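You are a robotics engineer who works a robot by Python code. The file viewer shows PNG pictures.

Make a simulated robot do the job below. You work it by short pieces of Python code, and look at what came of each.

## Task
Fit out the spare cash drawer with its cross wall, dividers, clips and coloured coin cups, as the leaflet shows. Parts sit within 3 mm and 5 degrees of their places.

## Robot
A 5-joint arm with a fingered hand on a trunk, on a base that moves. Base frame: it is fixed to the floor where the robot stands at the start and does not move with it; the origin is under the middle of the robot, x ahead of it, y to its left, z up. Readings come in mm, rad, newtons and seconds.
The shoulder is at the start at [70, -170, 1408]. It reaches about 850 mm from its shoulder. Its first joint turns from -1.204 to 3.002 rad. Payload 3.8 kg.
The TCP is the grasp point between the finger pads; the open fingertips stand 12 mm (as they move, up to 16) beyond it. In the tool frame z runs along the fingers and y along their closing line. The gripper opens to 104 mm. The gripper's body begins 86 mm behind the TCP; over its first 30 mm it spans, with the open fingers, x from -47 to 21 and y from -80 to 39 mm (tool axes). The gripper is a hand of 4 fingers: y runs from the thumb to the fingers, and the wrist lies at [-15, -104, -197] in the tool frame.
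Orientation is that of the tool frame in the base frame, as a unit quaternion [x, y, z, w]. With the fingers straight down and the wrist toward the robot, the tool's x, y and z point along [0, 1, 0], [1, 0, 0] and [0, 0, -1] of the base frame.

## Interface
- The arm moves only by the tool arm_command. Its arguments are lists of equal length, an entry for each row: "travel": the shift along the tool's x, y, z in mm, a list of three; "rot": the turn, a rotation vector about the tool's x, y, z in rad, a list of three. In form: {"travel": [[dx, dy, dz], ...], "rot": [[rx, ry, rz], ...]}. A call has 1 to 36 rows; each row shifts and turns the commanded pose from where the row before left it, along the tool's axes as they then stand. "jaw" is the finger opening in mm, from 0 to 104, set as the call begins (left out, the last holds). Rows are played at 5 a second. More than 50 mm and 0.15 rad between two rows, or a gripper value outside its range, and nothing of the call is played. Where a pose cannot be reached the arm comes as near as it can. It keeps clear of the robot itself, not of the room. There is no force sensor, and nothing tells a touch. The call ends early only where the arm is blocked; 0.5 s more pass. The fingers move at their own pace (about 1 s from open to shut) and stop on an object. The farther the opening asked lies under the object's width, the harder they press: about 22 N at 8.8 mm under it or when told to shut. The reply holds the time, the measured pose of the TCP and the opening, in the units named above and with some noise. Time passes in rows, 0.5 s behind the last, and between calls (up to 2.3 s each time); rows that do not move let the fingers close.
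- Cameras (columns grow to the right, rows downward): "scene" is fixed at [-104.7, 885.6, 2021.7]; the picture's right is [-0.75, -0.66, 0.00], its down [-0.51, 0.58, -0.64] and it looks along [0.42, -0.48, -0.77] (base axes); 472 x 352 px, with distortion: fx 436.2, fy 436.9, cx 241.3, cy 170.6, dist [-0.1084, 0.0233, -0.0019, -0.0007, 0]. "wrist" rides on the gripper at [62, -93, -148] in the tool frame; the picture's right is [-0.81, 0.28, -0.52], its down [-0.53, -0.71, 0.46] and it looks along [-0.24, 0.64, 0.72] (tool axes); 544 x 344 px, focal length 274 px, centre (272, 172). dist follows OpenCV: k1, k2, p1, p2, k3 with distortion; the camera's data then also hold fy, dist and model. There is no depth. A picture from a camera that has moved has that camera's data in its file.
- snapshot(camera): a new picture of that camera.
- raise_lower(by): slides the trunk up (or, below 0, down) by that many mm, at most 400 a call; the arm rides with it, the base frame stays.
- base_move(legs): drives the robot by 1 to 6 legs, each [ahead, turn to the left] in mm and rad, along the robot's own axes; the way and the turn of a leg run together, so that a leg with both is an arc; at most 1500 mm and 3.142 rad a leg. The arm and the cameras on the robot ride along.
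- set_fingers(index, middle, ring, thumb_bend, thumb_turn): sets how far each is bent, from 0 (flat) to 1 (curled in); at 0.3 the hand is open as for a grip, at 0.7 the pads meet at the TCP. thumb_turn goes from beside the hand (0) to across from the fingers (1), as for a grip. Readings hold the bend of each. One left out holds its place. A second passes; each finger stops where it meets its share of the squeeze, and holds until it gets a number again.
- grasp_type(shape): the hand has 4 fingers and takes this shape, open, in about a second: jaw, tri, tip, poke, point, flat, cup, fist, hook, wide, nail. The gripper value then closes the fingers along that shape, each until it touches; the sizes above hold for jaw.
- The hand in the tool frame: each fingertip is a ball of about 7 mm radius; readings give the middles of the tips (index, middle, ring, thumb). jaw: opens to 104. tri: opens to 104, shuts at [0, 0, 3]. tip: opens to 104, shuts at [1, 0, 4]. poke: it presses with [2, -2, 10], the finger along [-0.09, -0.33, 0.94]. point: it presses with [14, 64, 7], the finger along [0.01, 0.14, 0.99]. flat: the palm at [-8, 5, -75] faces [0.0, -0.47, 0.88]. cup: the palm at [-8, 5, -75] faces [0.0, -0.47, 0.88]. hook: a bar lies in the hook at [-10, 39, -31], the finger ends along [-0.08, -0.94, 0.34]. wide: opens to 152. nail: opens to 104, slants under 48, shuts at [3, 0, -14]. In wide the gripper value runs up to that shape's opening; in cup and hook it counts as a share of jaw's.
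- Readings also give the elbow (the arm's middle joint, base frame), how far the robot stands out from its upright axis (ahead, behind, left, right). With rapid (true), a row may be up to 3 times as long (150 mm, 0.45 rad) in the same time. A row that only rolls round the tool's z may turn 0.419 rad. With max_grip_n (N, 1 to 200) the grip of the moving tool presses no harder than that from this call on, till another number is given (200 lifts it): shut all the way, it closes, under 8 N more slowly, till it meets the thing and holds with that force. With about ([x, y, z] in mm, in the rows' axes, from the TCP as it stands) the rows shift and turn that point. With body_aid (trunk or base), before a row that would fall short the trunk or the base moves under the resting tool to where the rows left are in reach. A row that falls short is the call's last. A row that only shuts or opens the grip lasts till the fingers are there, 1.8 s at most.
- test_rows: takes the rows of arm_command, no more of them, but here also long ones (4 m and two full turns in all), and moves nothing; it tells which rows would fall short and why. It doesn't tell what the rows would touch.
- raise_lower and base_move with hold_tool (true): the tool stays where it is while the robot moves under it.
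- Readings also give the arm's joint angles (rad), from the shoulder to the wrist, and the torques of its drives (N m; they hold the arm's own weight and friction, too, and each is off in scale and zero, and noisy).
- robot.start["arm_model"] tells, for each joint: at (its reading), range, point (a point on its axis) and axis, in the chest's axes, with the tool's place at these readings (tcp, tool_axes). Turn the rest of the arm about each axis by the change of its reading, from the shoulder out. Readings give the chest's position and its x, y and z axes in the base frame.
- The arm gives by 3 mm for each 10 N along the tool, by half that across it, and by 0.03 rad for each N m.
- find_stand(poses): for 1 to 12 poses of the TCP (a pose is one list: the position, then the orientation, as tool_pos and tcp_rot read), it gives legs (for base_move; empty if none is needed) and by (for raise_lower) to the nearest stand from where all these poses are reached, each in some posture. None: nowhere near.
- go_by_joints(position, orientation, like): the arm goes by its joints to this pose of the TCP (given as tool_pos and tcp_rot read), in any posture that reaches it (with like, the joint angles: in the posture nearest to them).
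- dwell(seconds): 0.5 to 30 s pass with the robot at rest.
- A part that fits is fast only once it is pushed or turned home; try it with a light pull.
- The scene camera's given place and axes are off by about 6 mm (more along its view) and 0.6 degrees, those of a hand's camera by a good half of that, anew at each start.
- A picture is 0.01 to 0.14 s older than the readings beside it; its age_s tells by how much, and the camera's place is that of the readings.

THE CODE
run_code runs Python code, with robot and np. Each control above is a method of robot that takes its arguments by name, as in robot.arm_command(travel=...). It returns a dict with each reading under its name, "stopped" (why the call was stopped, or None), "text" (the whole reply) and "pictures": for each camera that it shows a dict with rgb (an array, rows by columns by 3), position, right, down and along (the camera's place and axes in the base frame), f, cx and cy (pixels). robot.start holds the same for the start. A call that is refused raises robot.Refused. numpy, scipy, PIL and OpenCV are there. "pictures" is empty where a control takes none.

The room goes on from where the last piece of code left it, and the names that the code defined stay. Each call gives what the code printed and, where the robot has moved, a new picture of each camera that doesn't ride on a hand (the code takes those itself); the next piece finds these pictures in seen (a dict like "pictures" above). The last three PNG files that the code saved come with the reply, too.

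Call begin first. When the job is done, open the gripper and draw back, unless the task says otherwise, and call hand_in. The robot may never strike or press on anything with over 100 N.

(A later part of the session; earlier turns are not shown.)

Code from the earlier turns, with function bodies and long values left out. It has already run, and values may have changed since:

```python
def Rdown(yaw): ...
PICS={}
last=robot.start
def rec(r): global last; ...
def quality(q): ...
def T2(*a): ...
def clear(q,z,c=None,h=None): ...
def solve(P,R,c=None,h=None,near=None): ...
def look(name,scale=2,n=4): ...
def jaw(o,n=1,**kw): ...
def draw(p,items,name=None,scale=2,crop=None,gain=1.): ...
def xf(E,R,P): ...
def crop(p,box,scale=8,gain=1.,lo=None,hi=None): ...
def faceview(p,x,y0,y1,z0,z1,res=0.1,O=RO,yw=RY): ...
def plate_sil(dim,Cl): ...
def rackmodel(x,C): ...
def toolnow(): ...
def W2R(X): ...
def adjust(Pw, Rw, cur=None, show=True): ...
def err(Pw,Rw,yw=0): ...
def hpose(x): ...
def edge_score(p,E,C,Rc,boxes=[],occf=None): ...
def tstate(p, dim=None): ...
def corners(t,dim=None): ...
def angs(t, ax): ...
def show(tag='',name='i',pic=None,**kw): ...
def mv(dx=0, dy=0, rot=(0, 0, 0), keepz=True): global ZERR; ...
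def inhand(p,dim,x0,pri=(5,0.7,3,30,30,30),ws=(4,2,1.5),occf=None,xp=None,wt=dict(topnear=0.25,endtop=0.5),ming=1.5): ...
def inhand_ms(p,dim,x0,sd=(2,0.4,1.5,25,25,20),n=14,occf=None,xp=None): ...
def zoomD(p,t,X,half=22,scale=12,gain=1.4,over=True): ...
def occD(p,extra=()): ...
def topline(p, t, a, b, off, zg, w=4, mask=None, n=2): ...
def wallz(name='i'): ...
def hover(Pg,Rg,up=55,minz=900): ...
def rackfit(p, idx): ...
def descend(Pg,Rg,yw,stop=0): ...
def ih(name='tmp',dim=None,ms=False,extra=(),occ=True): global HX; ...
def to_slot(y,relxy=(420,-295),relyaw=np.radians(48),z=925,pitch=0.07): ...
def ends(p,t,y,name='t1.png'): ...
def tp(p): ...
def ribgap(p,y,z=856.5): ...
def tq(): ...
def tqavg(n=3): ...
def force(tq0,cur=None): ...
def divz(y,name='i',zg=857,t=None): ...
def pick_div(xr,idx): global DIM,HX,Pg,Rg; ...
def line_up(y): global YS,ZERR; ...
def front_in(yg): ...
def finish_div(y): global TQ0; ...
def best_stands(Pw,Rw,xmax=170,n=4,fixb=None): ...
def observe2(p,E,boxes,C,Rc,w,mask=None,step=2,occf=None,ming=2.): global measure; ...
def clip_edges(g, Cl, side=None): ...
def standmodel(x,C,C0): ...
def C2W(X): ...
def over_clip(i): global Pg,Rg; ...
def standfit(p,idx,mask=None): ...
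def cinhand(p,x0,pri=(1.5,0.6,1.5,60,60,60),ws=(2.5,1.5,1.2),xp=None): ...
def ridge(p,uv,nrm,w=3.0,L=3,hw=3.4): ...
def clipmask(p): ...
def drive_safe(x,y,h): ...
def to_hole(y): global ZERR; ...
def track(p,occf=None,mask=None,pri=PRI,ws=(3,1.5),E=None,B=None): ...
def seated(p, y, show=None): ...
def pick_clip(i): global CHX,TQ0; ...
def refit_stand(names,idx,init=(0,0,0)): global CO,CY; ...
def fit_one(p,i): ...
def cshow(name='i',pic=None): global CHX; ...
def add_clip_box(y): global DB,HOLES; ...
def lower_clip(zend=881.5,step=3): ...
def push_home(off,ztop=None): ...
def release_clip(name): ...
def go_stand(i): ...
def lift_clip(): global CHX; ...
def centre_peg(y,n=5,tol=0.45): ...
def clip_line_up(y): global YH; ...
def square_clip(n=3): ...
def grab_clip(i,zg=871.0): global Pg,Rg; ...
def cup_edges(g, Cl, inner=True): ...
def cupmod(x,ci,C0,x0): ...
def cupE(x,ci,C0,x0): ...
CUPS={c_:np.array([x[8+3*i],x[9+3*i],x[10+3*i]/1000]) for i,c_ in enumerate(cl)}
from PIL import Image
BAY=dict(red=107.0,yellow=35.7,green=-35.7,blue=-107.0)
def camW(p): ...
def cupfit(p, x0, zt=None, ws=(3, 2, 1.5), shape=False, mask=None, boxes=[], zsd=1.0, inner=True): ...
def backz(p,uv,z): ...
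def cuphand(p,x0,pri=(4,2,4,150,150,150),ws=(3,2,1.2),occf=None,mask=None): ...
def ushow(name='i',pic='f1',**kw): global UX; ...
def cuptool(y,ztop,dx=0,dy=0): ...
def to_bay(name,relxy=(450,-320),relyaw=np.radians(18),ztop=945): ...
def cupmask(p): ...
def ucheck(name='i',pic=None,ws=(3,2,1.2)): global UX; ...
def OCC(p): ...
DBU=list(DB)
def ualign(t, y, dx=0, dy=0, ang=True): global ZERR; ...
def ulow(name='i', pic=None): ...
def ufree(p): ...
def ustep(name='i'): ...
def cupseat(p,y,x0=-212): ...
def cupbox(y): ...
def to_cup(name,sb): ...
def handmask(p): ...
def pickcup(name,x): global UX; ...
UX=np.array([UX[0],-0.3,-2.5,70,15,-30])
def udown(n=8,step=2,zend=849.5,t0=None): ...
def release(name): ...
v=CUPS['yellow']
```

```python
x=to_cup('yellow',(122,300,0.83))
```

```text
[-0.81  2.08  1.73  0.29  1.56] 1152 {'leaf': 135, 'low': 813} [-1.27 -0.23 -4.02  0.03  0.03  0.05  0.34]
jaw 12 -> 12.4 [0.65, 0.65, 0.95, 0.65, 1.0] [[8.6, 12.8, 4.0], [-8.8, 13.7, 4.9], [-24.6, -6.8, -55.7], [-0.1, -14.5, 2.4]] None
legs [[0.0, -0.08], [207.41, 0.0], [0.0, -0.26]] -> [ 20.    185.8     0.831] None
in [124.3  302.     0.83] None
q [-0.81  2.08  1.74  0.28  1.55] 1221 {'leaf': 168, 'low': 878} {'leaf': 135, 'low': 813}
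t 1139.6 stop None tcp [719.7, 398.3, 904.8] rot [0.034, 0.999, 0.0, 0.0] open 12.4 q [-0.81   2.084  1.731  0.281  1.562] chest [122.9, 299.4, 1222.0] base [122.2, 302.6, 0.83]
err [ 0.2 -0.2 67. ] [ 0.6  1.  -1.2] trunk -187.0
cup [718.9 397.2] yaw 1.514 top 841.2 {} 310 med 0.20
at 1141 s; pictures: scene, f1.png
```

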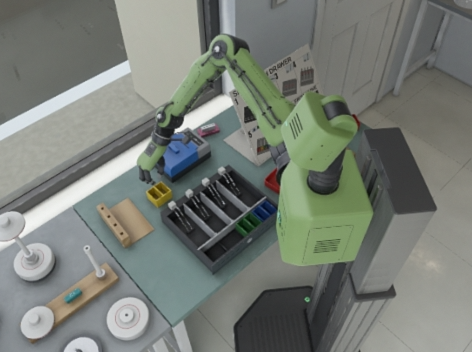

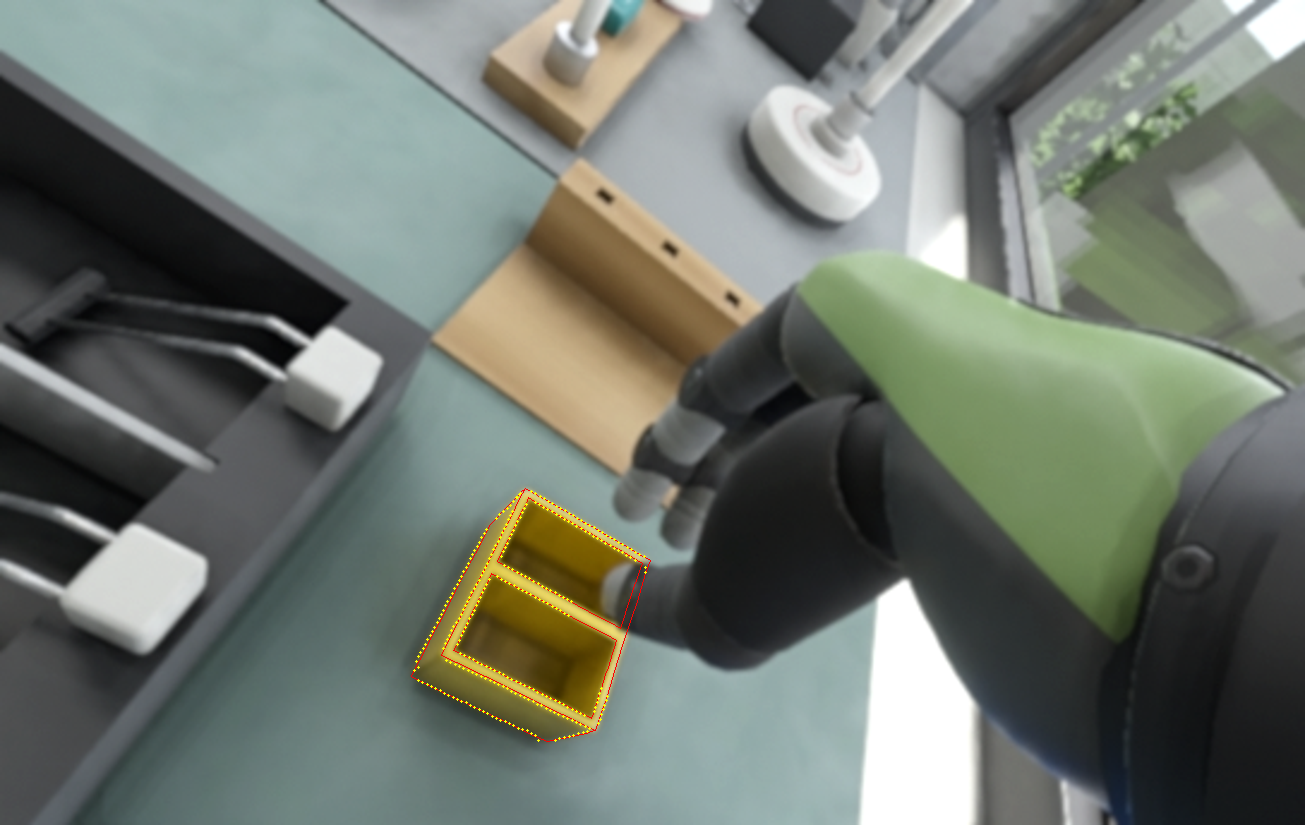

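```python
def pickcup(name,x):
    global UX
    Rg=Rdown(x[2]);Pg=np.r_[x[:2],840.3]-Rg[:,1]*1.2
    descend(Pg,Rg,x[2],stop=15)
    UX=np.array([0,1.2,15,0,0,0.]);p=ushow(pic=None,ws=(4,3,2,1.2))
    if abs(UX[0])>2 or abs(UX[1]-1.2)>2 or abs(UX[5])>40 or abs(UX[2]-15)>3: print('off line');return False
    d=round(UX[2]-1.3);rec(robot.raise_lower(by=-d));UX[2]-=d
    jaw(8,n=3)
    p=ushow(pic=None,ws=(4,3,2,1.2))
    rec(robot.raise_lower(by=-4));UX[2]-=4;UX[1]+=1
    p=ushow(pic='f1',ws=(4,3,2,1.2))
    jaw(0,n=6,max_grip_n=12)
    rec(robot.raise_lower(by=8))
    UX=np.array([UX[0],0.3,-2.5,60,5,UX[5]]);p=ushow(pic=None,ws=(5,3,2,1.2))
    for b in(20,-15,30):
        rec(robot.raise_lower(by=b));p=ushow(pic='f2');print(last['fingertips'],last['opening'])
    return True
pickcup('yellow',x)
```

```text
err [ 1.2 -0.  64.7] [  0.5   1.  -12.9] trunk -187.0
adjust [-0.12 -1.15 -0.27] [ 1.  -0.5 12.9] None
err [ 0.4 -0.4 64.5] [-0.2  1.3  0.8] trunk -187.0
err [-0.2  0.3 14.1] [-0.1  0.8  0.7] trunk -237.0
cup in hand [-0.8  1.3 14.5  4.4 17.3  6.4] sd [0.1 0.2 0.4 4.4 3.6 2.9] 229 0.15 tool [718.6 395.8 854.4] off 1091.4
jaw 8 -> 8.4 [0.7, 0.7, 0.99, 0.67, 1.0] [[8.1, 7.8, 2.7], [-9.0, 8.6, 2.4], [-24.6, -6.4, -61.5], [-0.3, -8.1, 1.4]] None
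cup in hand [ -0.5  -0.    1.9   2.   19.1 -41.3] sd [0.1 0.2 0.4 4.7 3.4 2.7] 194 0.12 tool [719.  394.9 842. ] off 1092.0
cup in hand [ -0.9   2.9  -1.8   2.7  19.4 -42.6] sd [0.1 0.3 0.4 5.4 3.5 2.8] 178 0.11 tool [718.5 396.6 838. ] off 1092.0
jaw 0 -> 0.6 [0.69, 0.69, 1.0, 0.7, 1.0] [[7.9, 6.3, 4.7], [-8.9, 9.5, 3.4], [-24.9, -4.1, -64.9], [-0.8, -6.0, 3.9]] None
cup in hand [  -2.2    2.3    1.3   65.9    9.1 -139.2] sd [0.1 0.2 0.4 3.7 3.6 3.1] 266 0.42 tool [718.  395.7 845.6] off 1091.6
cup in hand [  -1.6    1.5   -1.4   55.9    1.6 -115.6] sd [0.1 0.1 0.4 3.9 3.4 2.7] 263 0.28 tool [719.6 396.7 865.5] off 1091.5
[[8.8, 7.3, 5.5], [-8.9, 9.5, 3.4], [-25.1, -3.7, -66.1], [-0.1, -5.8, 3.0]] 0.6
cup in hand [  -1.2    1.1   -2.8   58.3   -3.5 -122.5] sd [0.1 0.1 0.3 3.3 3.6 2.8] 272 0.28 tool [718.1 396.9 851.3] off 1092.3
[[8.8, 7.3, 5.5], [-8.9, 9.5, 3.4], [-25.1, -3.7, -66.1], [-0.1, -5.8, 3.0]] 0.6
cup in hand [  -1.2    1.1   -2.9   49.4   -9.9 -123.4] sd [0.1 0.1 0.3 3.  3.3 2.4] 270 0.19 tool [718.8 396.1 880.3] off 1091.3
[[8.8, 7.3, 5.5], [-8.9, 9.5, 3.4], [-25.1, -3.7, -66.1], [-0.1, -5.8, 3.0]] 0.6
at 1158 s; pictures: scene, f1.png, f2.png
```

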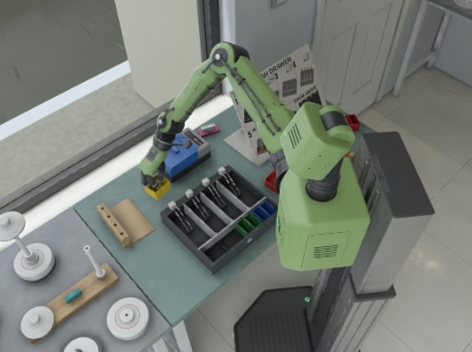

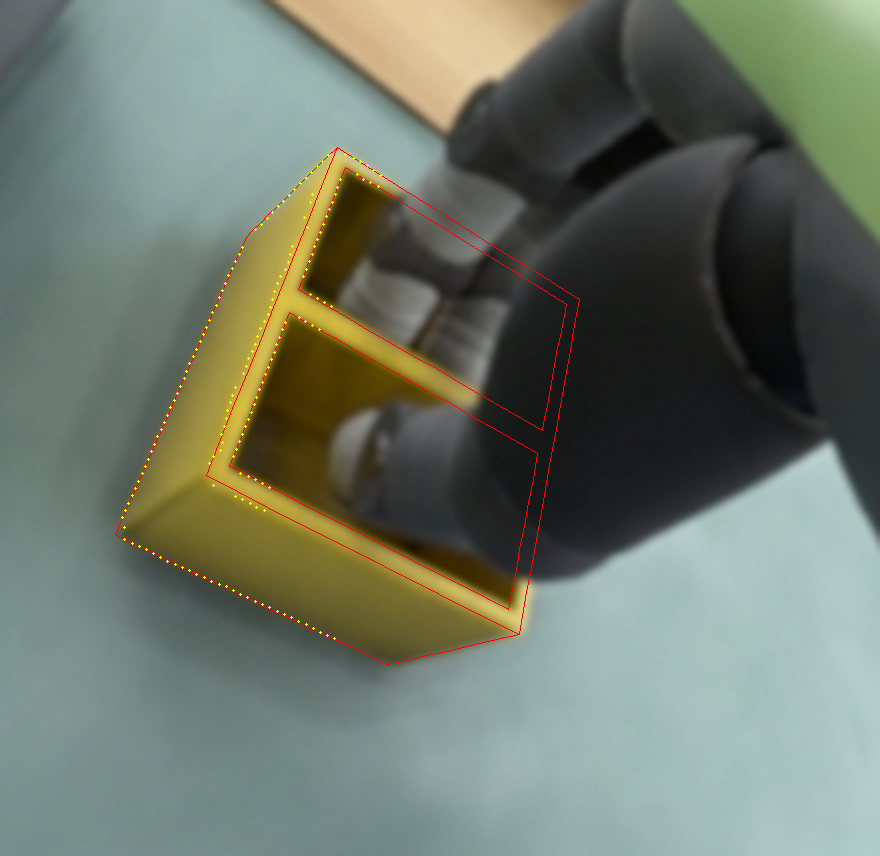

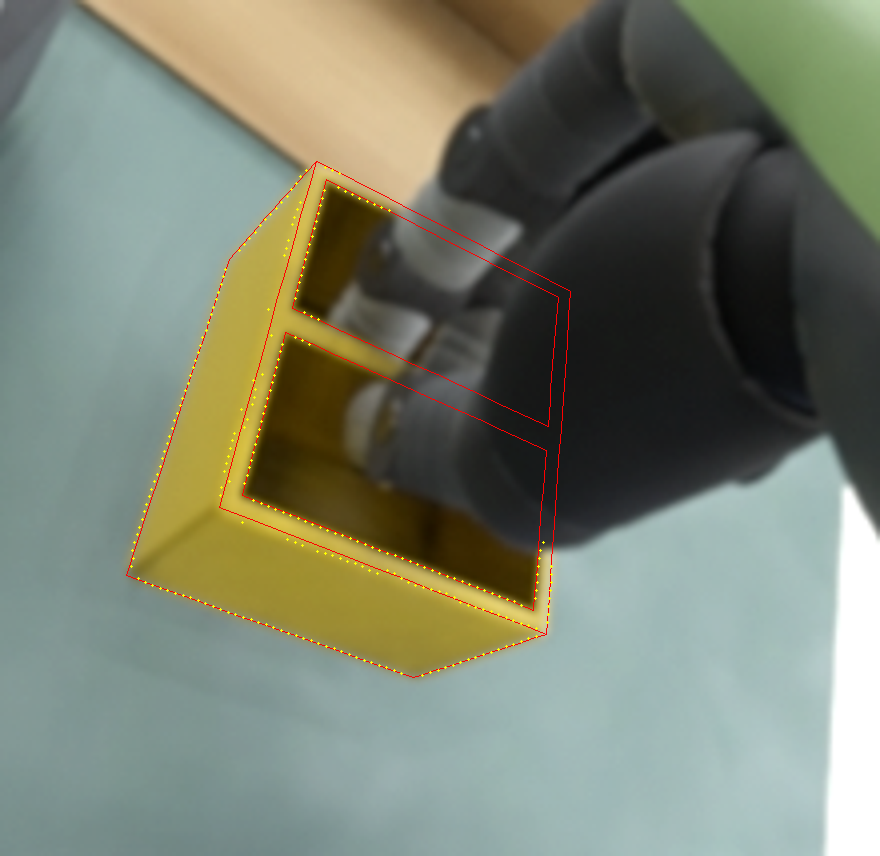

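```python
UX[3:]=[50,-10,-110]
to_bay('yellow')
p=ushow(pic=None,ws=(5,3,2,1.2))
t=ucheck()
ZERR=0;ualign(t,BAY['yellow']);t=ucheck()
rec(robot.raise_lower(by=-round(t['bot'][2]-870)));t=ucheck();t=ucheck(pic='f1')
```

```text
stand [-68.39  75.07   1.17]
[-0.81  2.06  2.12 -0.39  1.92] 1271 {'leaf': 257, 'low': 825} [-0.74 -0.59 -0.34  0.04  0.03  0.05  0.34]
back [ 18.2  185.6    0.83] None
legs [[0.0, 0.08], [-140.41, 0.0], [0.0, 0.26]] -> [-66.1    77.9     1.169] None
t 1170.6 stop None tcp [400.9, 365.1, 944.4] rot [0.098, 0.995, 0.024, -0.003] open 0.5 q [-0.813  2.065  2.128 -0.4    1.916] chest [-66.6, 77.8, 1274.5] base [-70.4, 76.1, 1.171]
cup in hand [  -0.3    0.1   -4.5   62.    -5.9 -119.3] sd [0.1 0.1 0.2 3.  3.5 2.4] 298 0.32 tool [401.5 364.6 943.9] off 1078.9
hand [  -0.3    0.    -4.5   62.1   -6.  -119.2] 0.32 299 | top [-213.2   34.6  947.8] bot [-213.3   34.   908.6] ang [-15.   3.  11.] trk [ 0.1 -0.2 -0.5] 66 off 1078.3
  align [1.4 1.2] [15. -0. -0.]
hand [  -0.3    0.1   -4.4   63.2   -6.  -119.7] 0.34 300 | top [-211.1   36.   947.1] bot [-211.3   35.8  907.9] ang [-4.  4. 10.] trk [-0.4 -0.3 -0.2] 68 off 1080.7
hand [  -0.2    0.1   -4.6   61.2   -5.  -117.2] 0.22 293 | top [-211.7   36.2  908.5] bot [-211.9   36.3  869.3] ang [1. 5. 9.] trk [0.2 0.2 0.4] 66 off 1079.9
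hand [  -0.2   -0.1   -4.8   56.6  -18.2 -104.3] 0.22 296 | top [-211.7   36.1  908.5] bot [-211.4   36.2  869.3] ang [ 5. -8. -4.] trk [0.2 0.2 0.4] 65 off 1079.8
at 1176 s; pictures: scene, f1.png
```

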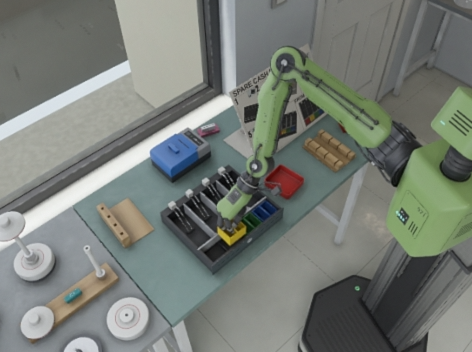

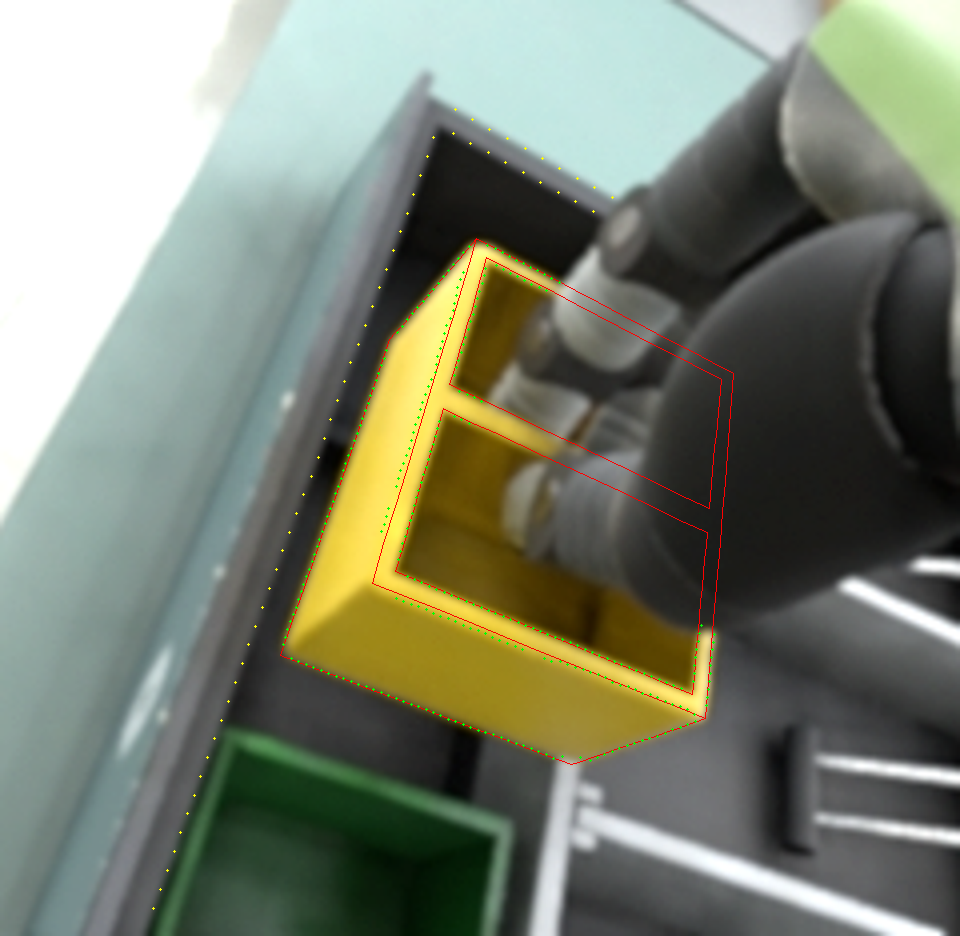

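```python
UX0=np.array([-0.2,0,-4.7,59,-11,-110.])
rec(robot.raise_lower(by=-round(t['bot'][2]-853)));t=ucheck()
rec(robot.raise_lower(by=-round(t['bot'][2]-826)));t=ustep()
t=udown(n=10,t0=t)
```

```text
hand [ -0.4  -0.2  -4.6  46.5 -20.4 -97.2] 0.18 276 | top [-211.6   35.5  892.9] bot [-211.2   36.   853.7] ang [ 14. -10. -12.] trk [-0.6 -0.1 -0.5] 47 off 1080.3
   free: hand [ -0.6  -0.1  -4.4  47.9 -26.5 -91.8] 0.37 top [-211.4   34.9  865. ] bot [-210.8   35.4  825.8] ang [ 12. -16. -17.] off 1080.7 -220.0
   free: hand [ -0.7  -0.1  -4.2  50.3 -14.2 -93.6] 0.42 top [-210.9   36.4  862.2] bot [-210.8   36.8  823. ] ang [ 11.  -4. -15.] off 1080.0 -222.0
   free: hand [  -0.9   -0.1   -4.    54.5   18.9 -103.6] 0.32 top [-210.9   35.1  860.9] bot [-212.    35.4  821.7] ang [ 7. 30. -4.] off 1080.9 -224.0
   free: hand [  -0.9    0.    -4.1   66.4   17.1 -114.7] 0.29 top [-210.9   35.9  858.8] bot [-212.    35.7  819.6] ang [-6. 28.  7.] off 1080.7 -226.0
   free: hand [  -1.     0.    -4.1   60.    19.3 -114.1] 0.26 top [-210.6   35.5  857. ] bot [-211.8   35.6  817.8] ang [ 1. 30.  6.] off 1080.8 -228.0
   free: hand [  -0.7    0.    -4.3   63.7    8.2 -118.4] 0.31 top [-211.2   36.1  855. ] bot [-212.    35.9  815.8] ang [-4. 19. 11.] off 1080.7 -230.0
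   free: hand [  -0.6    0.1   -4.2   52.5    5.2 -115.5] 0.21 top [-211.2   35.2  853.5] bot [-211.9   35.4  814.3] ang [ 7. 16.  8.] off 1081.3 -232.0
   free: hand [  -0.5    0.1   -4.5   70.1   -5.8 -114.8] 0.17 top [-211.7   35.6  851.5] bot [-211.9   35.3  812.3] ang [-8.  5.  7.] off 1081.1 -234.0
   free: hand [  -0.8    0.2   -4.7   67.4  -10.5 -114.4] 0.16 top [-211.5   36.5  850.9] bot [-211.5   36.3  811.7] ang [-5. -1.  6.] off 1082.2 -236.0
at 1189 s; pictures: scene, f1.png
```

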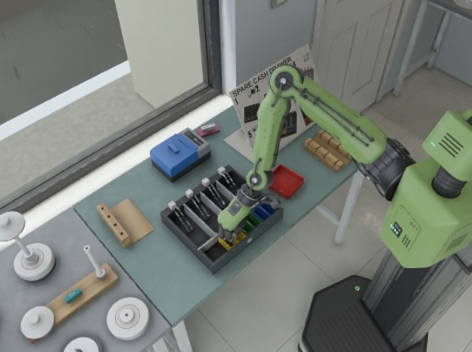

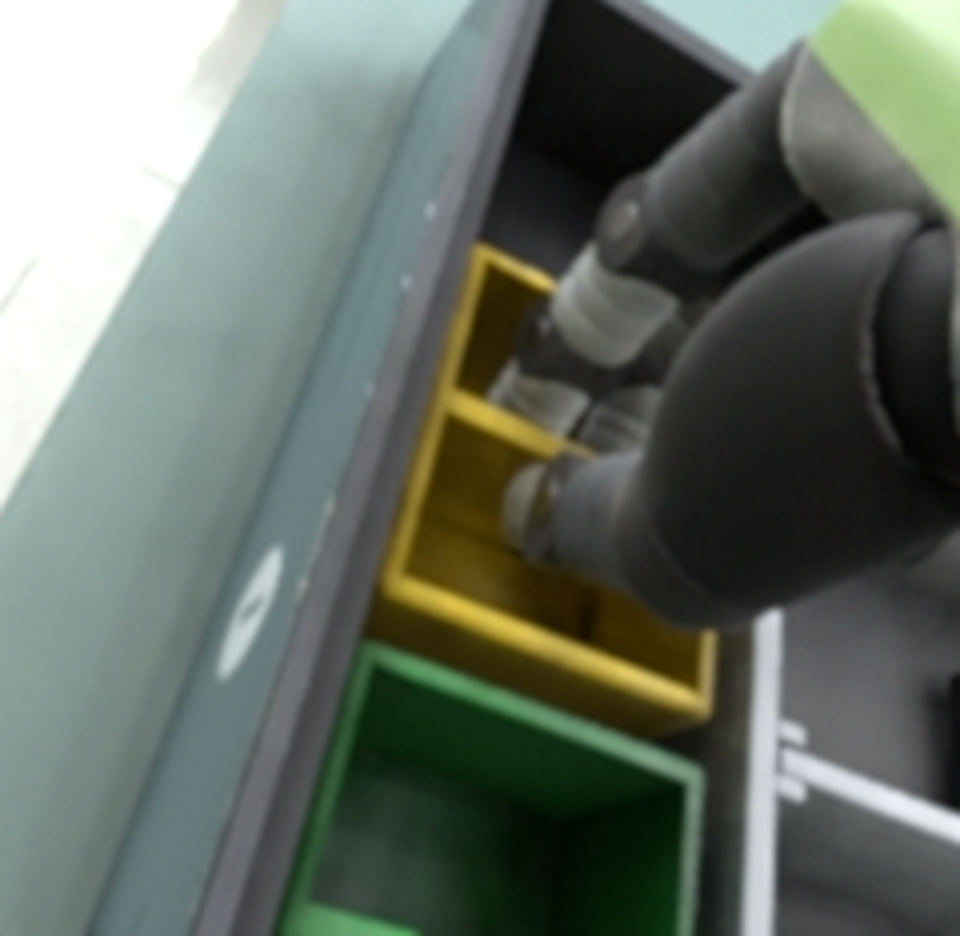

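```python
release('yellow')
v=CUPS['red'];o=best_stands(np.r_[v[:2],838],Rdown(v[2]),n=10,xmax=50)
for c in o[:10]:print(np.round(c[1],2),clear(c[2],c[3],np.r_[c[1][:2],0],c[1][2]))
for b in [(-20,-30,0),(-60,-120,0.2),(-90,-200,0.33),(-110,-258,0.43)]:
    s=solve(np.r_[v[:2],838],Rdown(v[2]),np.r_[b[:2],0],b[2])
    print(b,None if s is None else (s[0].round(2),round(s[1]),np.round(quality(s[0]),2),clear(s[0],s[1],np.r_[b[:2],0],b[2])))
Image.fromarray(robot.snapshot(camera='scene')['pictures']['scene']['rgb']).resize((1416,1056),Image.LANCZOS).save('sc3.png')
```

```text
free: hand [ -1.1   0.2  -5.3  51.3 -82.2 -79.6] 0.23 top [-211.9   36.4  851. ] bot [-209.1   36.7  811.9] ang [  9. -71. -31.] off 1082.7 -237.0
[[9.1, 8.8, 4.2], [-9.1, 9.1, 3.8], [-25.1, -3.7, -66.1], [-1.5, -15.2, 2.5]] [0.69, 0.7, 1.0, 0.64, 1.0] 10.5
cup at y 35.7: top [-210.7   36.2  850.4] ang [-3. -7. -4.] sd [ 0.3  0.4  0.8 12.9 17.3  6.3] 206
  1.72 [-118.63 -352.48    0.61] [-0.81  2.17  2.11 -0.29  1.9 ] 1159 rel 20 450 -300 [-0.79 -0.64 -1.27  0.04  0.03  0.05  0.34]
  1.75 [-153.42 -346.17    0.61] [-0.81  2.18  1.99 -0.17  1.91] 1152 rel 20 475 -325 [-0.9  -0.51 -2.52  0.03  0.03  0.05  0.35]
  1.81 [-112.12 -258.43    0.43] [-0.79  2.14  2.06 -0.12  1.74] 1154 rel 30 450 -300 [-0.98 -0.66 -1.64  0.04  0.03  0.05  0.36]
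  1.85 [-122.58 -235.72    0.43] [-0.81  2.08  1.98 -0.06  1.68] 1169 rel 30 450 -325 [-0.98 -0.52 -1.68  0.04  0.03  0.05  0.34]
  1.85 [-188.21 -339.87    0.61] [-0.8   2.2   1.86 -0.03  1.94] 1139 rel 20 500 -350 [-1.04 -0.38 -4.    0.03  0.03  0.05  0.35]
  1.87 [-155.74 -223.47    0.43] [-0.8   2.11  1.86  0.07  1.71] 1154 rel 30 475 -350 [-1.11 -0.39 -3.02  0.03  0.03  0.05  0.35]
  1.88 [-132.87 -331.93    0.61] [-0.83  2.1   2.04 -0.23  1.82] 1174 rel 20 450 -325 [-0.82 -0.53 -1.13  0.04  0.03  0.05  0.32]
  1.89 [-167.66 -325.63    0.61] [-0.82  2.12  1.92 -0.1   1.85] 1164 rel 20 475 -350 [-0.92 -0.4  -2.41  0.03  0.03  0.05  0.33]
  1.89 [ -89.41 -247.97    0.43] [-0.83  2.06  2.1  -0.18  1.65] 1177 rel 30 425 -300 [-0.87 -0.66 -0.53  0.04  0.03  0.05  0.33]
  1.91 [ -98.08 -338.23    0.61] [-0.84  2.07  2.16 -0.35  1.8 ] 1178 rel 20 425 -300 [-0.73 -0.67  0.03  0.04  0.03  0.05  0.31]
[-118.63 -352.48    0.61] {'leaf': 49, 'low': 813}
[-153.42 -346.17    0.61] {'leaf': 49, 'low': 813}
[-112.12 -258.43    0.43] {'leaf': 49, 'low': 813}
[-122.58 -235.72    0.43] {'leaf': 49, 'low': 813}
[-188.21 -339.87    0.61] {'leaf': 49, 'low': 813}
[-155.74 -223.47    0.43] {'leaf': 49, 'low': 813}
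[-132.87 -331.93    0.61] {'leaf': 49, 'low': 813}
[-167.66 -325.63    0.61] {'leaf': 49, 'low': 813}
[ -89.41 -247.97    0.43] {'leaf': 49, 'low': 813}
[ -98.08 -338.23    0.61] {'leaf': 49, 'low': 813}
(-20, -30, 0) (array([-0.79,  2.14,  1.88,  0.31,  1.39]), 1149, array([-1.34, -0.57, -3.56,  0.03,  0.03,  0.05,  0.36]), {'leaf': 49, 'low': 813})
(-60, -120, 0.2) (array([-0.83,  2.05,  1.97,  0.09,  1.46]), 1177, array([-1.04, -0.54, -1.93,  0.03,  0.03,  0.05,  0.32]), {'leaf': 49, 'low': 813})
(-90, -200, 0.33) (array([-0.8 ,  2.1 ,  2.04, -0.05,  1.62]), 1164, array([-1.01, -0.65, -1.55,  0.04,  0.03,  0.05,  0.35]), {'leaf': 49, 'low': 813})
(-110, -258, 0.43) (array([-0.79,  2.14,  2.06, -0.13,  1.74]), 1155, array([-0.98, -0.67, -1.56,  0.04,  0.03,  0.05,  0.36]), {'leaf': 49, 'low': 813})
at 1197 s; pictures: scene, f1.png, f2.png, sc3.png
```

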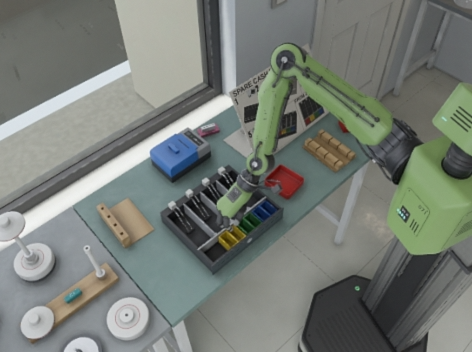

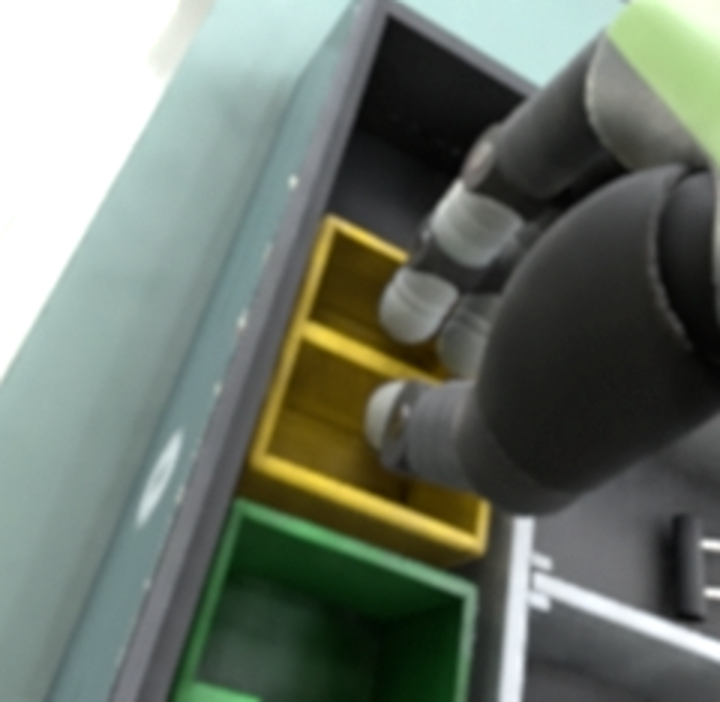

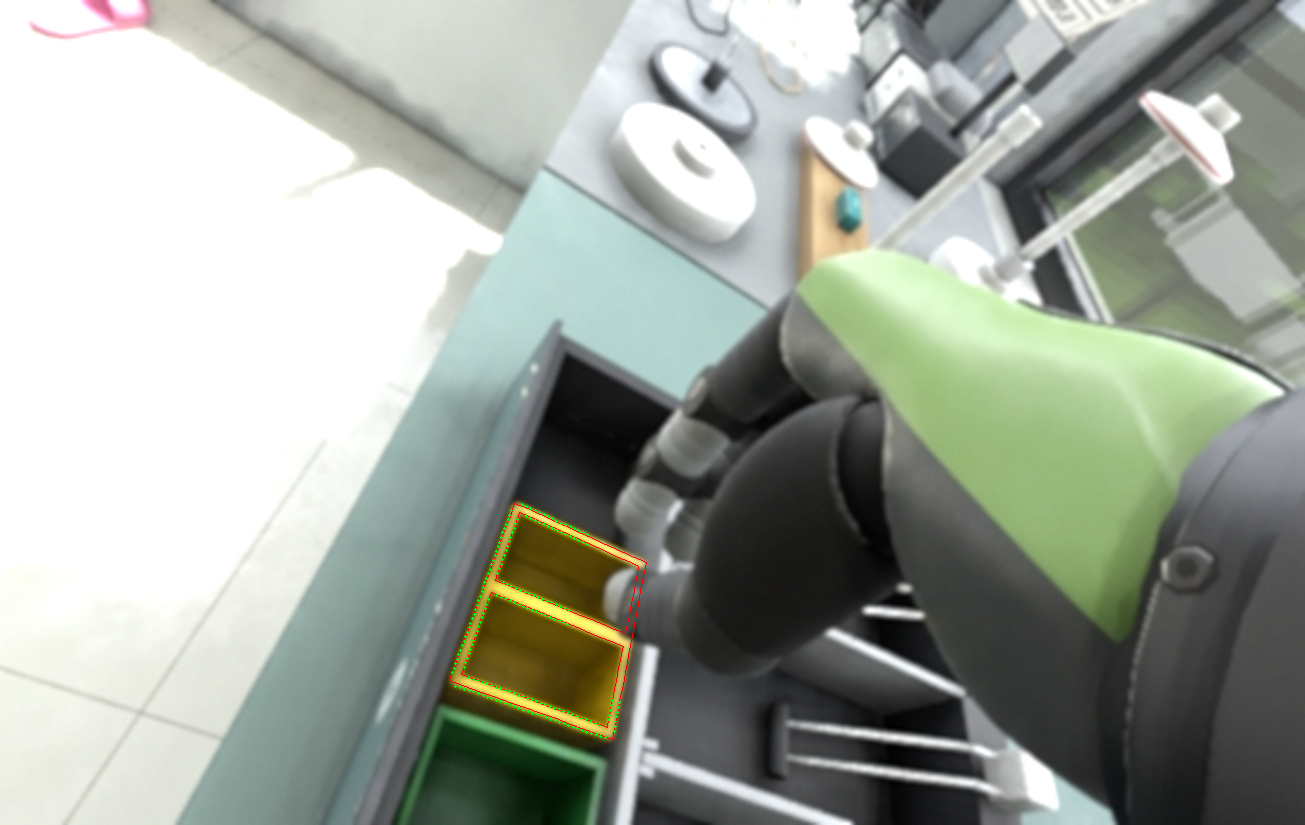

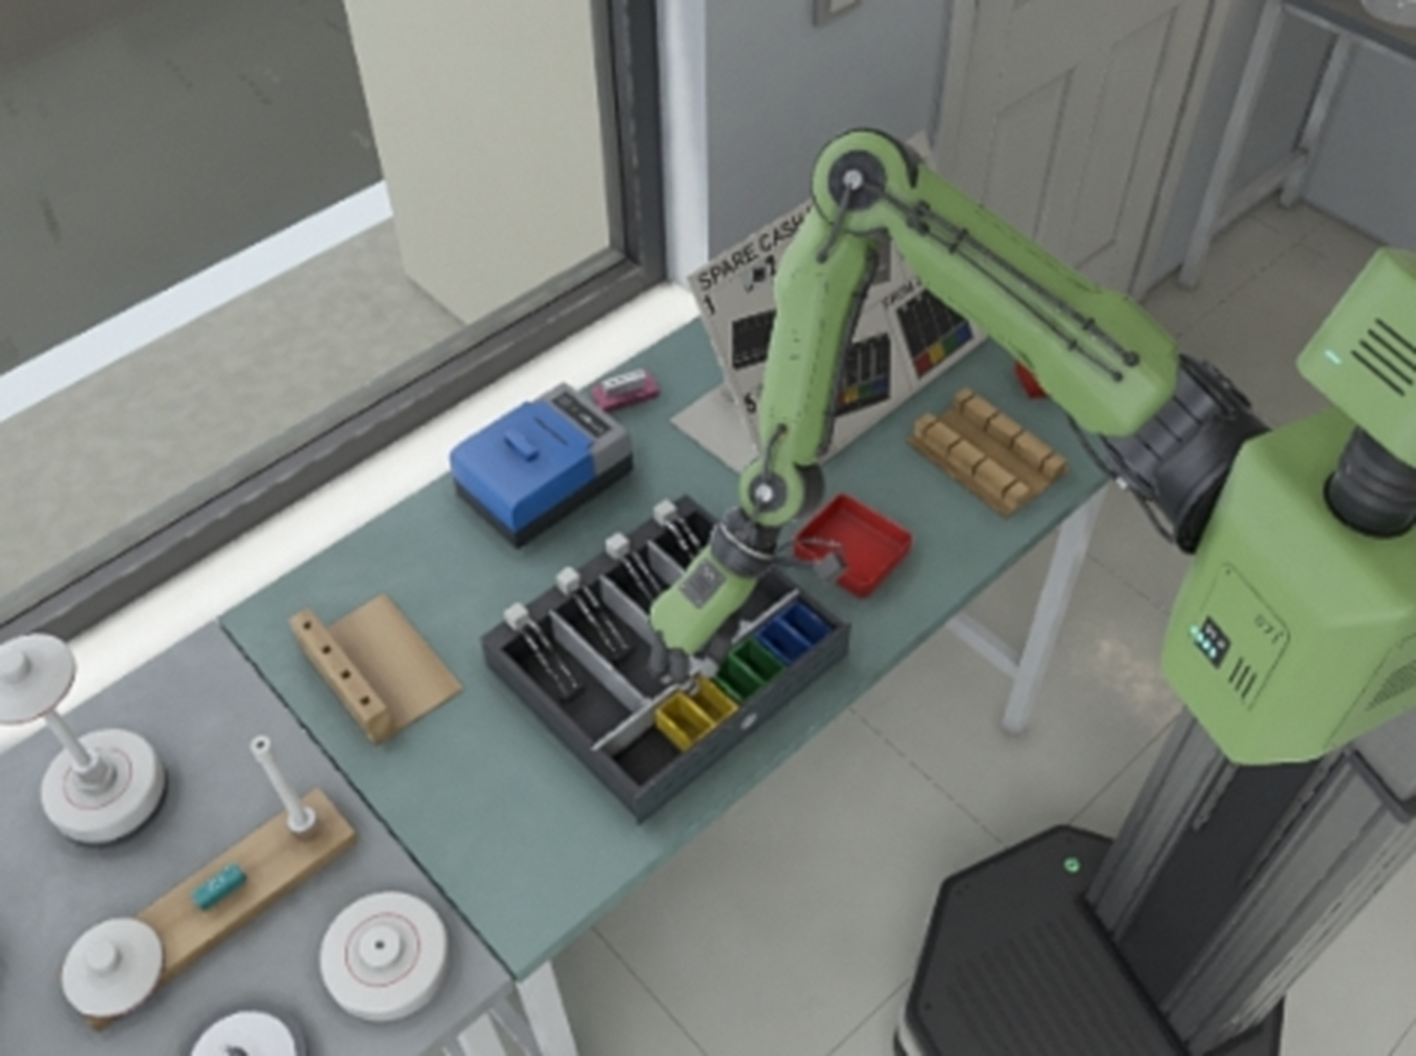

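```python
x=to_cup('red',(-85,-190,0.32))
```

```text
[-0.81  2.08  2.03 -0.04  1.58] 1170 {'leaf': 49, 'low': 813} [-0.99 -0.62 -1.42  0.04  0.03  0.05  0.34]
jaw 12 -> 13.1 [0.66, 0.65, 0.95, 0.65, 1.0] [[9.0, 13.3, 3.8], [-8.4, 12.7, 3.8], [-25.7, -7.6, -55.9], [-0.2, -13.7, 3.3]] None
legs [[0.0, 0.33], [-268.31, 0.0], [0.0, -1.18]] -> [ -85.3   -190.3      0.317] None
q [-0.81  2.09  2.04 -0.04  1.59] 1233 {'leaf': 81, 'low': 878} {'leaf': 49, 'low': 813}
t 1210.6 stop None tcp [423.7, -341.8, 903.1] rot [0.301, 0.954, -0.001, 0.0] open 13.2 q [-0.806  2.093  2.035 -0.038  1.595] chest [-85.7, -190.6, 1232.5] base [-86.9, -191.3, 0.319]
err [ 0.9 -0.4 65.5] [-0.3  1.4  3.9] trunk -175.0
cup [ 421.9 -343.5] yaw 0.957 top 841.9 {} 290 med 0.23
at 1212 s; pictures: scene, f1.png
```

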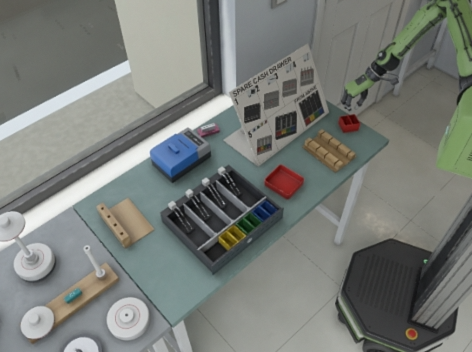

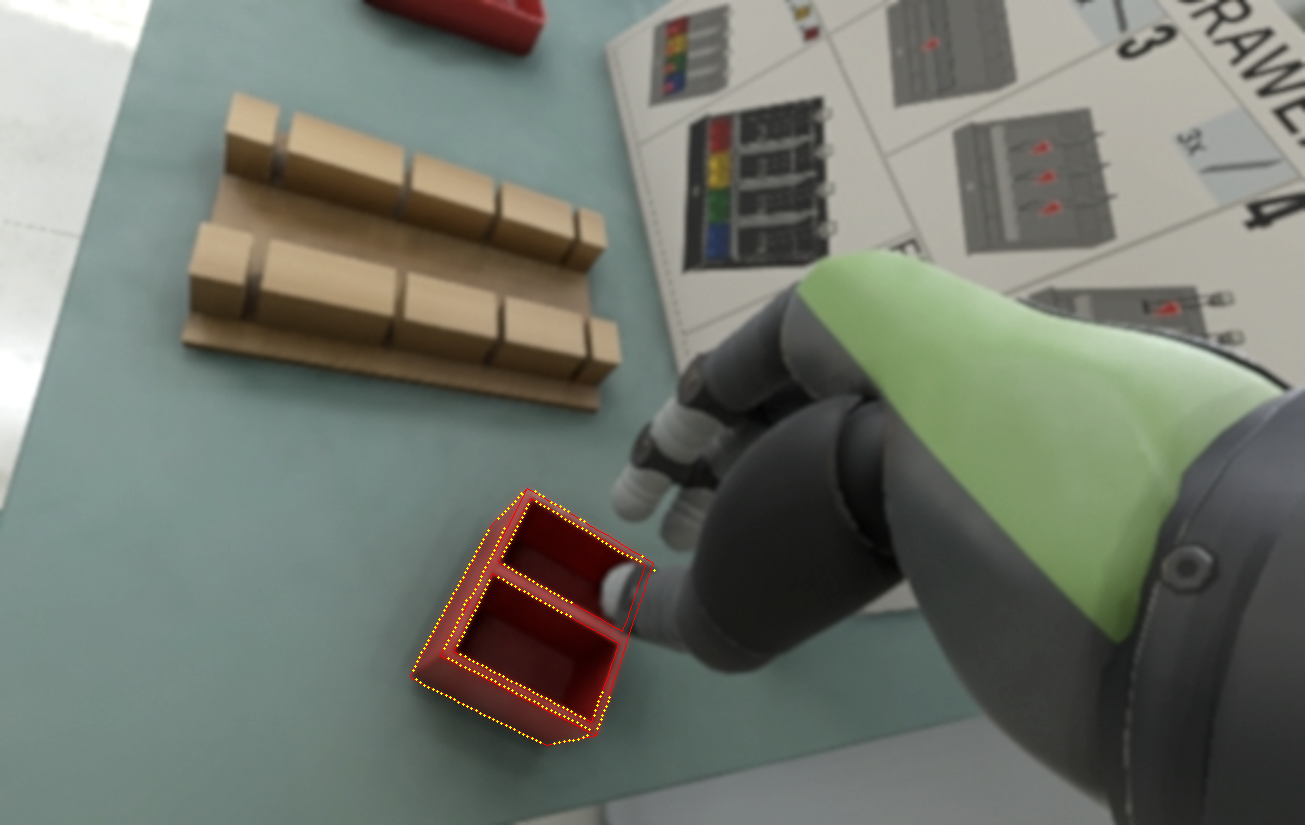

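```python
pickcup('red',x)
```

```text
err [ 2.2  0.2 62.8] [-0.   1.7  2.5] trunk -175.0
adjust [-1.06 -1.89 -2.49] [ 1.4 -0.9 -2.5] None
err [ 0.4 -0.4 59.9] [ 0.7  0.2 -4.4] trunk -175.0
err [ 0.6  0.5 15.6] [ 0.2  1.6 -4.9] trunk -220.0
cup in hand [ 0.2  0.8 14.8 -0.2 12.6 -4.4] sd [0.1 0.2 0.4 4.2 3.5 2.8] 228 0.13 tool [ 421.2 -343.6  855.9] off 1075.9
jaw 8 -> 9.3 [0.68, 0.68, 0.96, 0.67, 1.0] [[7.8, 11.5, 3.2], [-8.7, 9.9, 3.1], [-25.4, -7.1, -55.7], [-0.1, -10.2, 1.3]] None
cup in hand [ 0.5  0.1  1.2 -4.6 14.2 87.4] sd [0.2 0.3 0.6 5.  3.5 2.8] 170 0.11 tool [ 421.5 -344.3  842.2] off 1075.2
cup in hand [-0.6  2.3 -2.  -2.1 13.7 53.6] sd [0.2 0.4 0.8 5.5 3.7 2.8] 168 0.11 tool [ 420.9 -344.7  838.6] off 1075.6
jaw 0 -> 1.2 [0.7, 0.7, 1.0, 0.7, 1.0] [[9.2, 9.2, 3.5], [-9.3, 6.8, 3.8], [-24.9, -5.0, -64.9], [0.8, -6.3, 2.8]] None
cup in hand [-0.7  1.  -2.  40.  26.9 92.5] sd [0.1 0.1 0.3 3.8 3.4 2.6] 255 0.2 tool [ 420.7 -343.9  846.1] off 1075.1
cup in hand [-0.3  0.7 -2.3 30.5 30.2 77.9] sd [0.1 0.1 0.3 3.6 3.5 2.6] 252 0.2 tool [ 421.3 -344.6  866.9] off 1075.9
[[9.1, 8.6, 2.8], [-7.6, 7.2, 4.3], [-25.4, -4.2, -65.7], [0.1, -7.2, 3.1]] 0.7
cup in hand [-0.3  0.7 -2.2 34.7 31.5 77.2] sd [0.1 0.1 0.3 3.6 3.4 2.6] 259 0.2 tool [ 421.5 -344.6  851.8] off 1075.8
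[[9.1, 8.6, 2.8], [-7.6, 7.2, 4.3], [-25.4, -4.2, -65.7], [0.1, -7.2, 3.1]] 0.7
cup in hand [-0.3  0.8 -2.3 25.2 15.6 89.8] sd [0.1 0.1 0.3 2.9 3.5 2.5] 265 0.19 tool [ 421.4 -344.1  881.7] off 1075.7
[[9.1, 9.2, 4.1], [-8.5, 7.5, 4.3], [-25.4, -4.2, -65.7], [0.6, -6.0, 3.4]] 0.3
at 1228 s; pictures: scene, f1.png, f2.png
```

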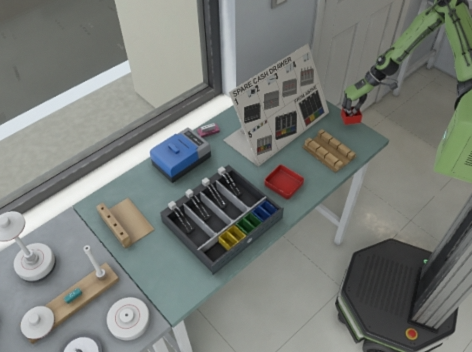

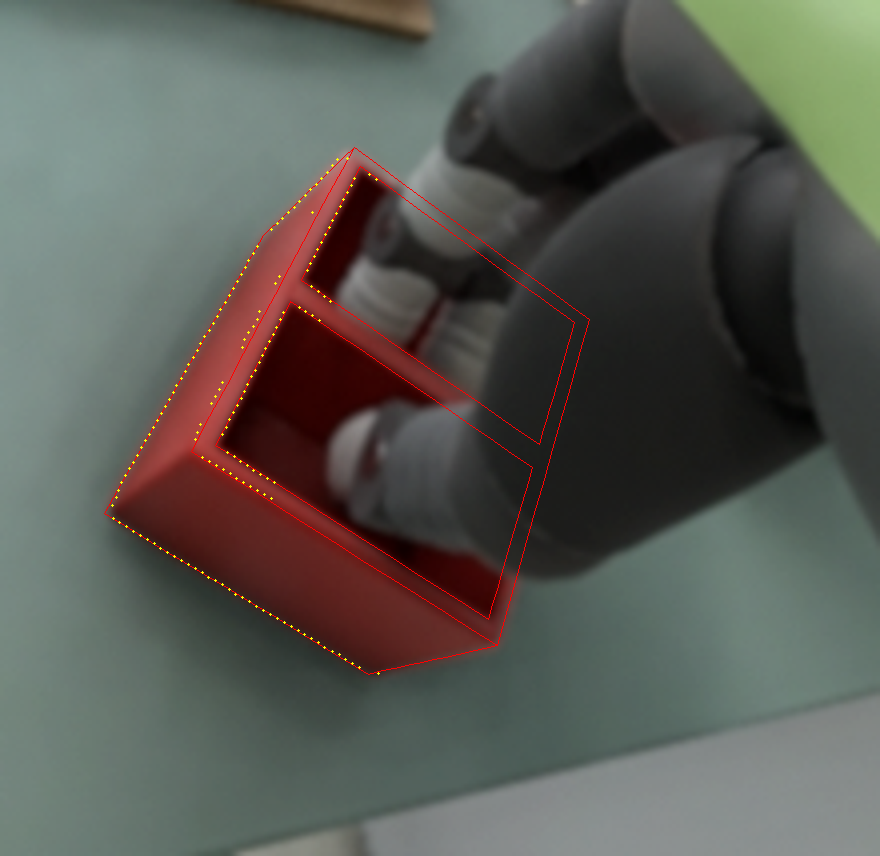

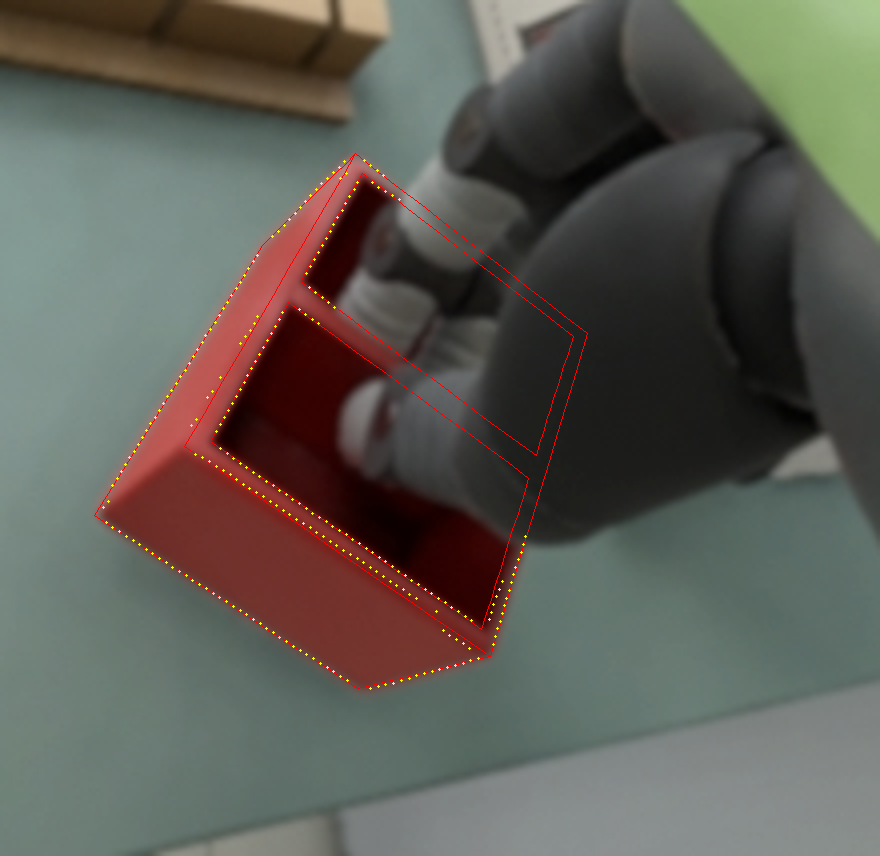

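```python
UX[3:]=[32,20,83]
to_bay('red',relxy=(450,-320),relyaw=np.radians(25))
p=ushow(pic=None,ws=(5,3,2,1.2))
t=ucheck()
ZERR=0;ualign(t,BAY['red']);t=ucheck()
rec(robot.raise_lower(by=-round(t['bot'][2]-870)));t=ucheck();t=ucheck(pic='f1')
```

```text
stand [-92.83 205.52   1.05]
[-0.79  2.05  2.02 -0.11  1.65] 1269 {'leaf': 292, 'low': 825} [-0.98 -0.57 -1.25  0.04  0.03  0.05  0.36]
legs [[0.0, 1.27], [396.17, 0.0], [0.0, -0.54]] -> [-91.8   210.1     1.042] None
t 1242.6 stop None tcp [408.4, 435.2, 943.4] rot [0.002, 1.0, 0.016, 0.01] open 0.3 q [-0.791  2.049  2.025 -0.108  1.639] chest [-91.7, 209.1, 1271.4] base [-94.5, 204.7, 1.047]
cup in hand [ -0.2  -0.3  -4.4  34.   19.3 101.5] sd [0.1 0.1 0.3 3.5 3.7 2.8] 303 0.25 tool [409.1 435.4 943.6] off 1080.6
hand [ -0.2  -0.3  -4.4  33.6  19.1 101.3] 0.25 303 | top [-212.   105.7  947.9] bot [-212.1  105.7  908.7] ang [  0.   1. -17.] trk [ 0.  -0.   0.1] 75 off 1080.5
  align [0.2 1.3] [-0. -0. 17.]
hand [ -0.2  -0.3  -4.5  34.7  20.2 102.3] 0.24 301 | top [-212.   106.8  948.2] bot [-212.1  106.7  909. ] ang [-3.  3.  0.] trk [-0.4 -0.3 -0.2] 74 off 1082.7
hand [-0.2 -0.2 -4.2 38.3 27.6 99.9] 0.25 301 | top [-211.9  106.9  908.5] bot [-212.2  106.7  869.3] ang [-6.  9.  3.] trk [-0.5 -0.2 -0.5] 77 off 1082.2
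hand [-0.2 -0.1 -4.2 37.8 27.3 98.9] 0.27 300 | top [-211.9  106.8  908.5] bot [-212.3  106.6  869.3] ang [-5.  9.  4.] trk [-0.3 -0.2 -0.4] 75 off 1082.3
at 1248 s; pictures: scene, f1.png
```

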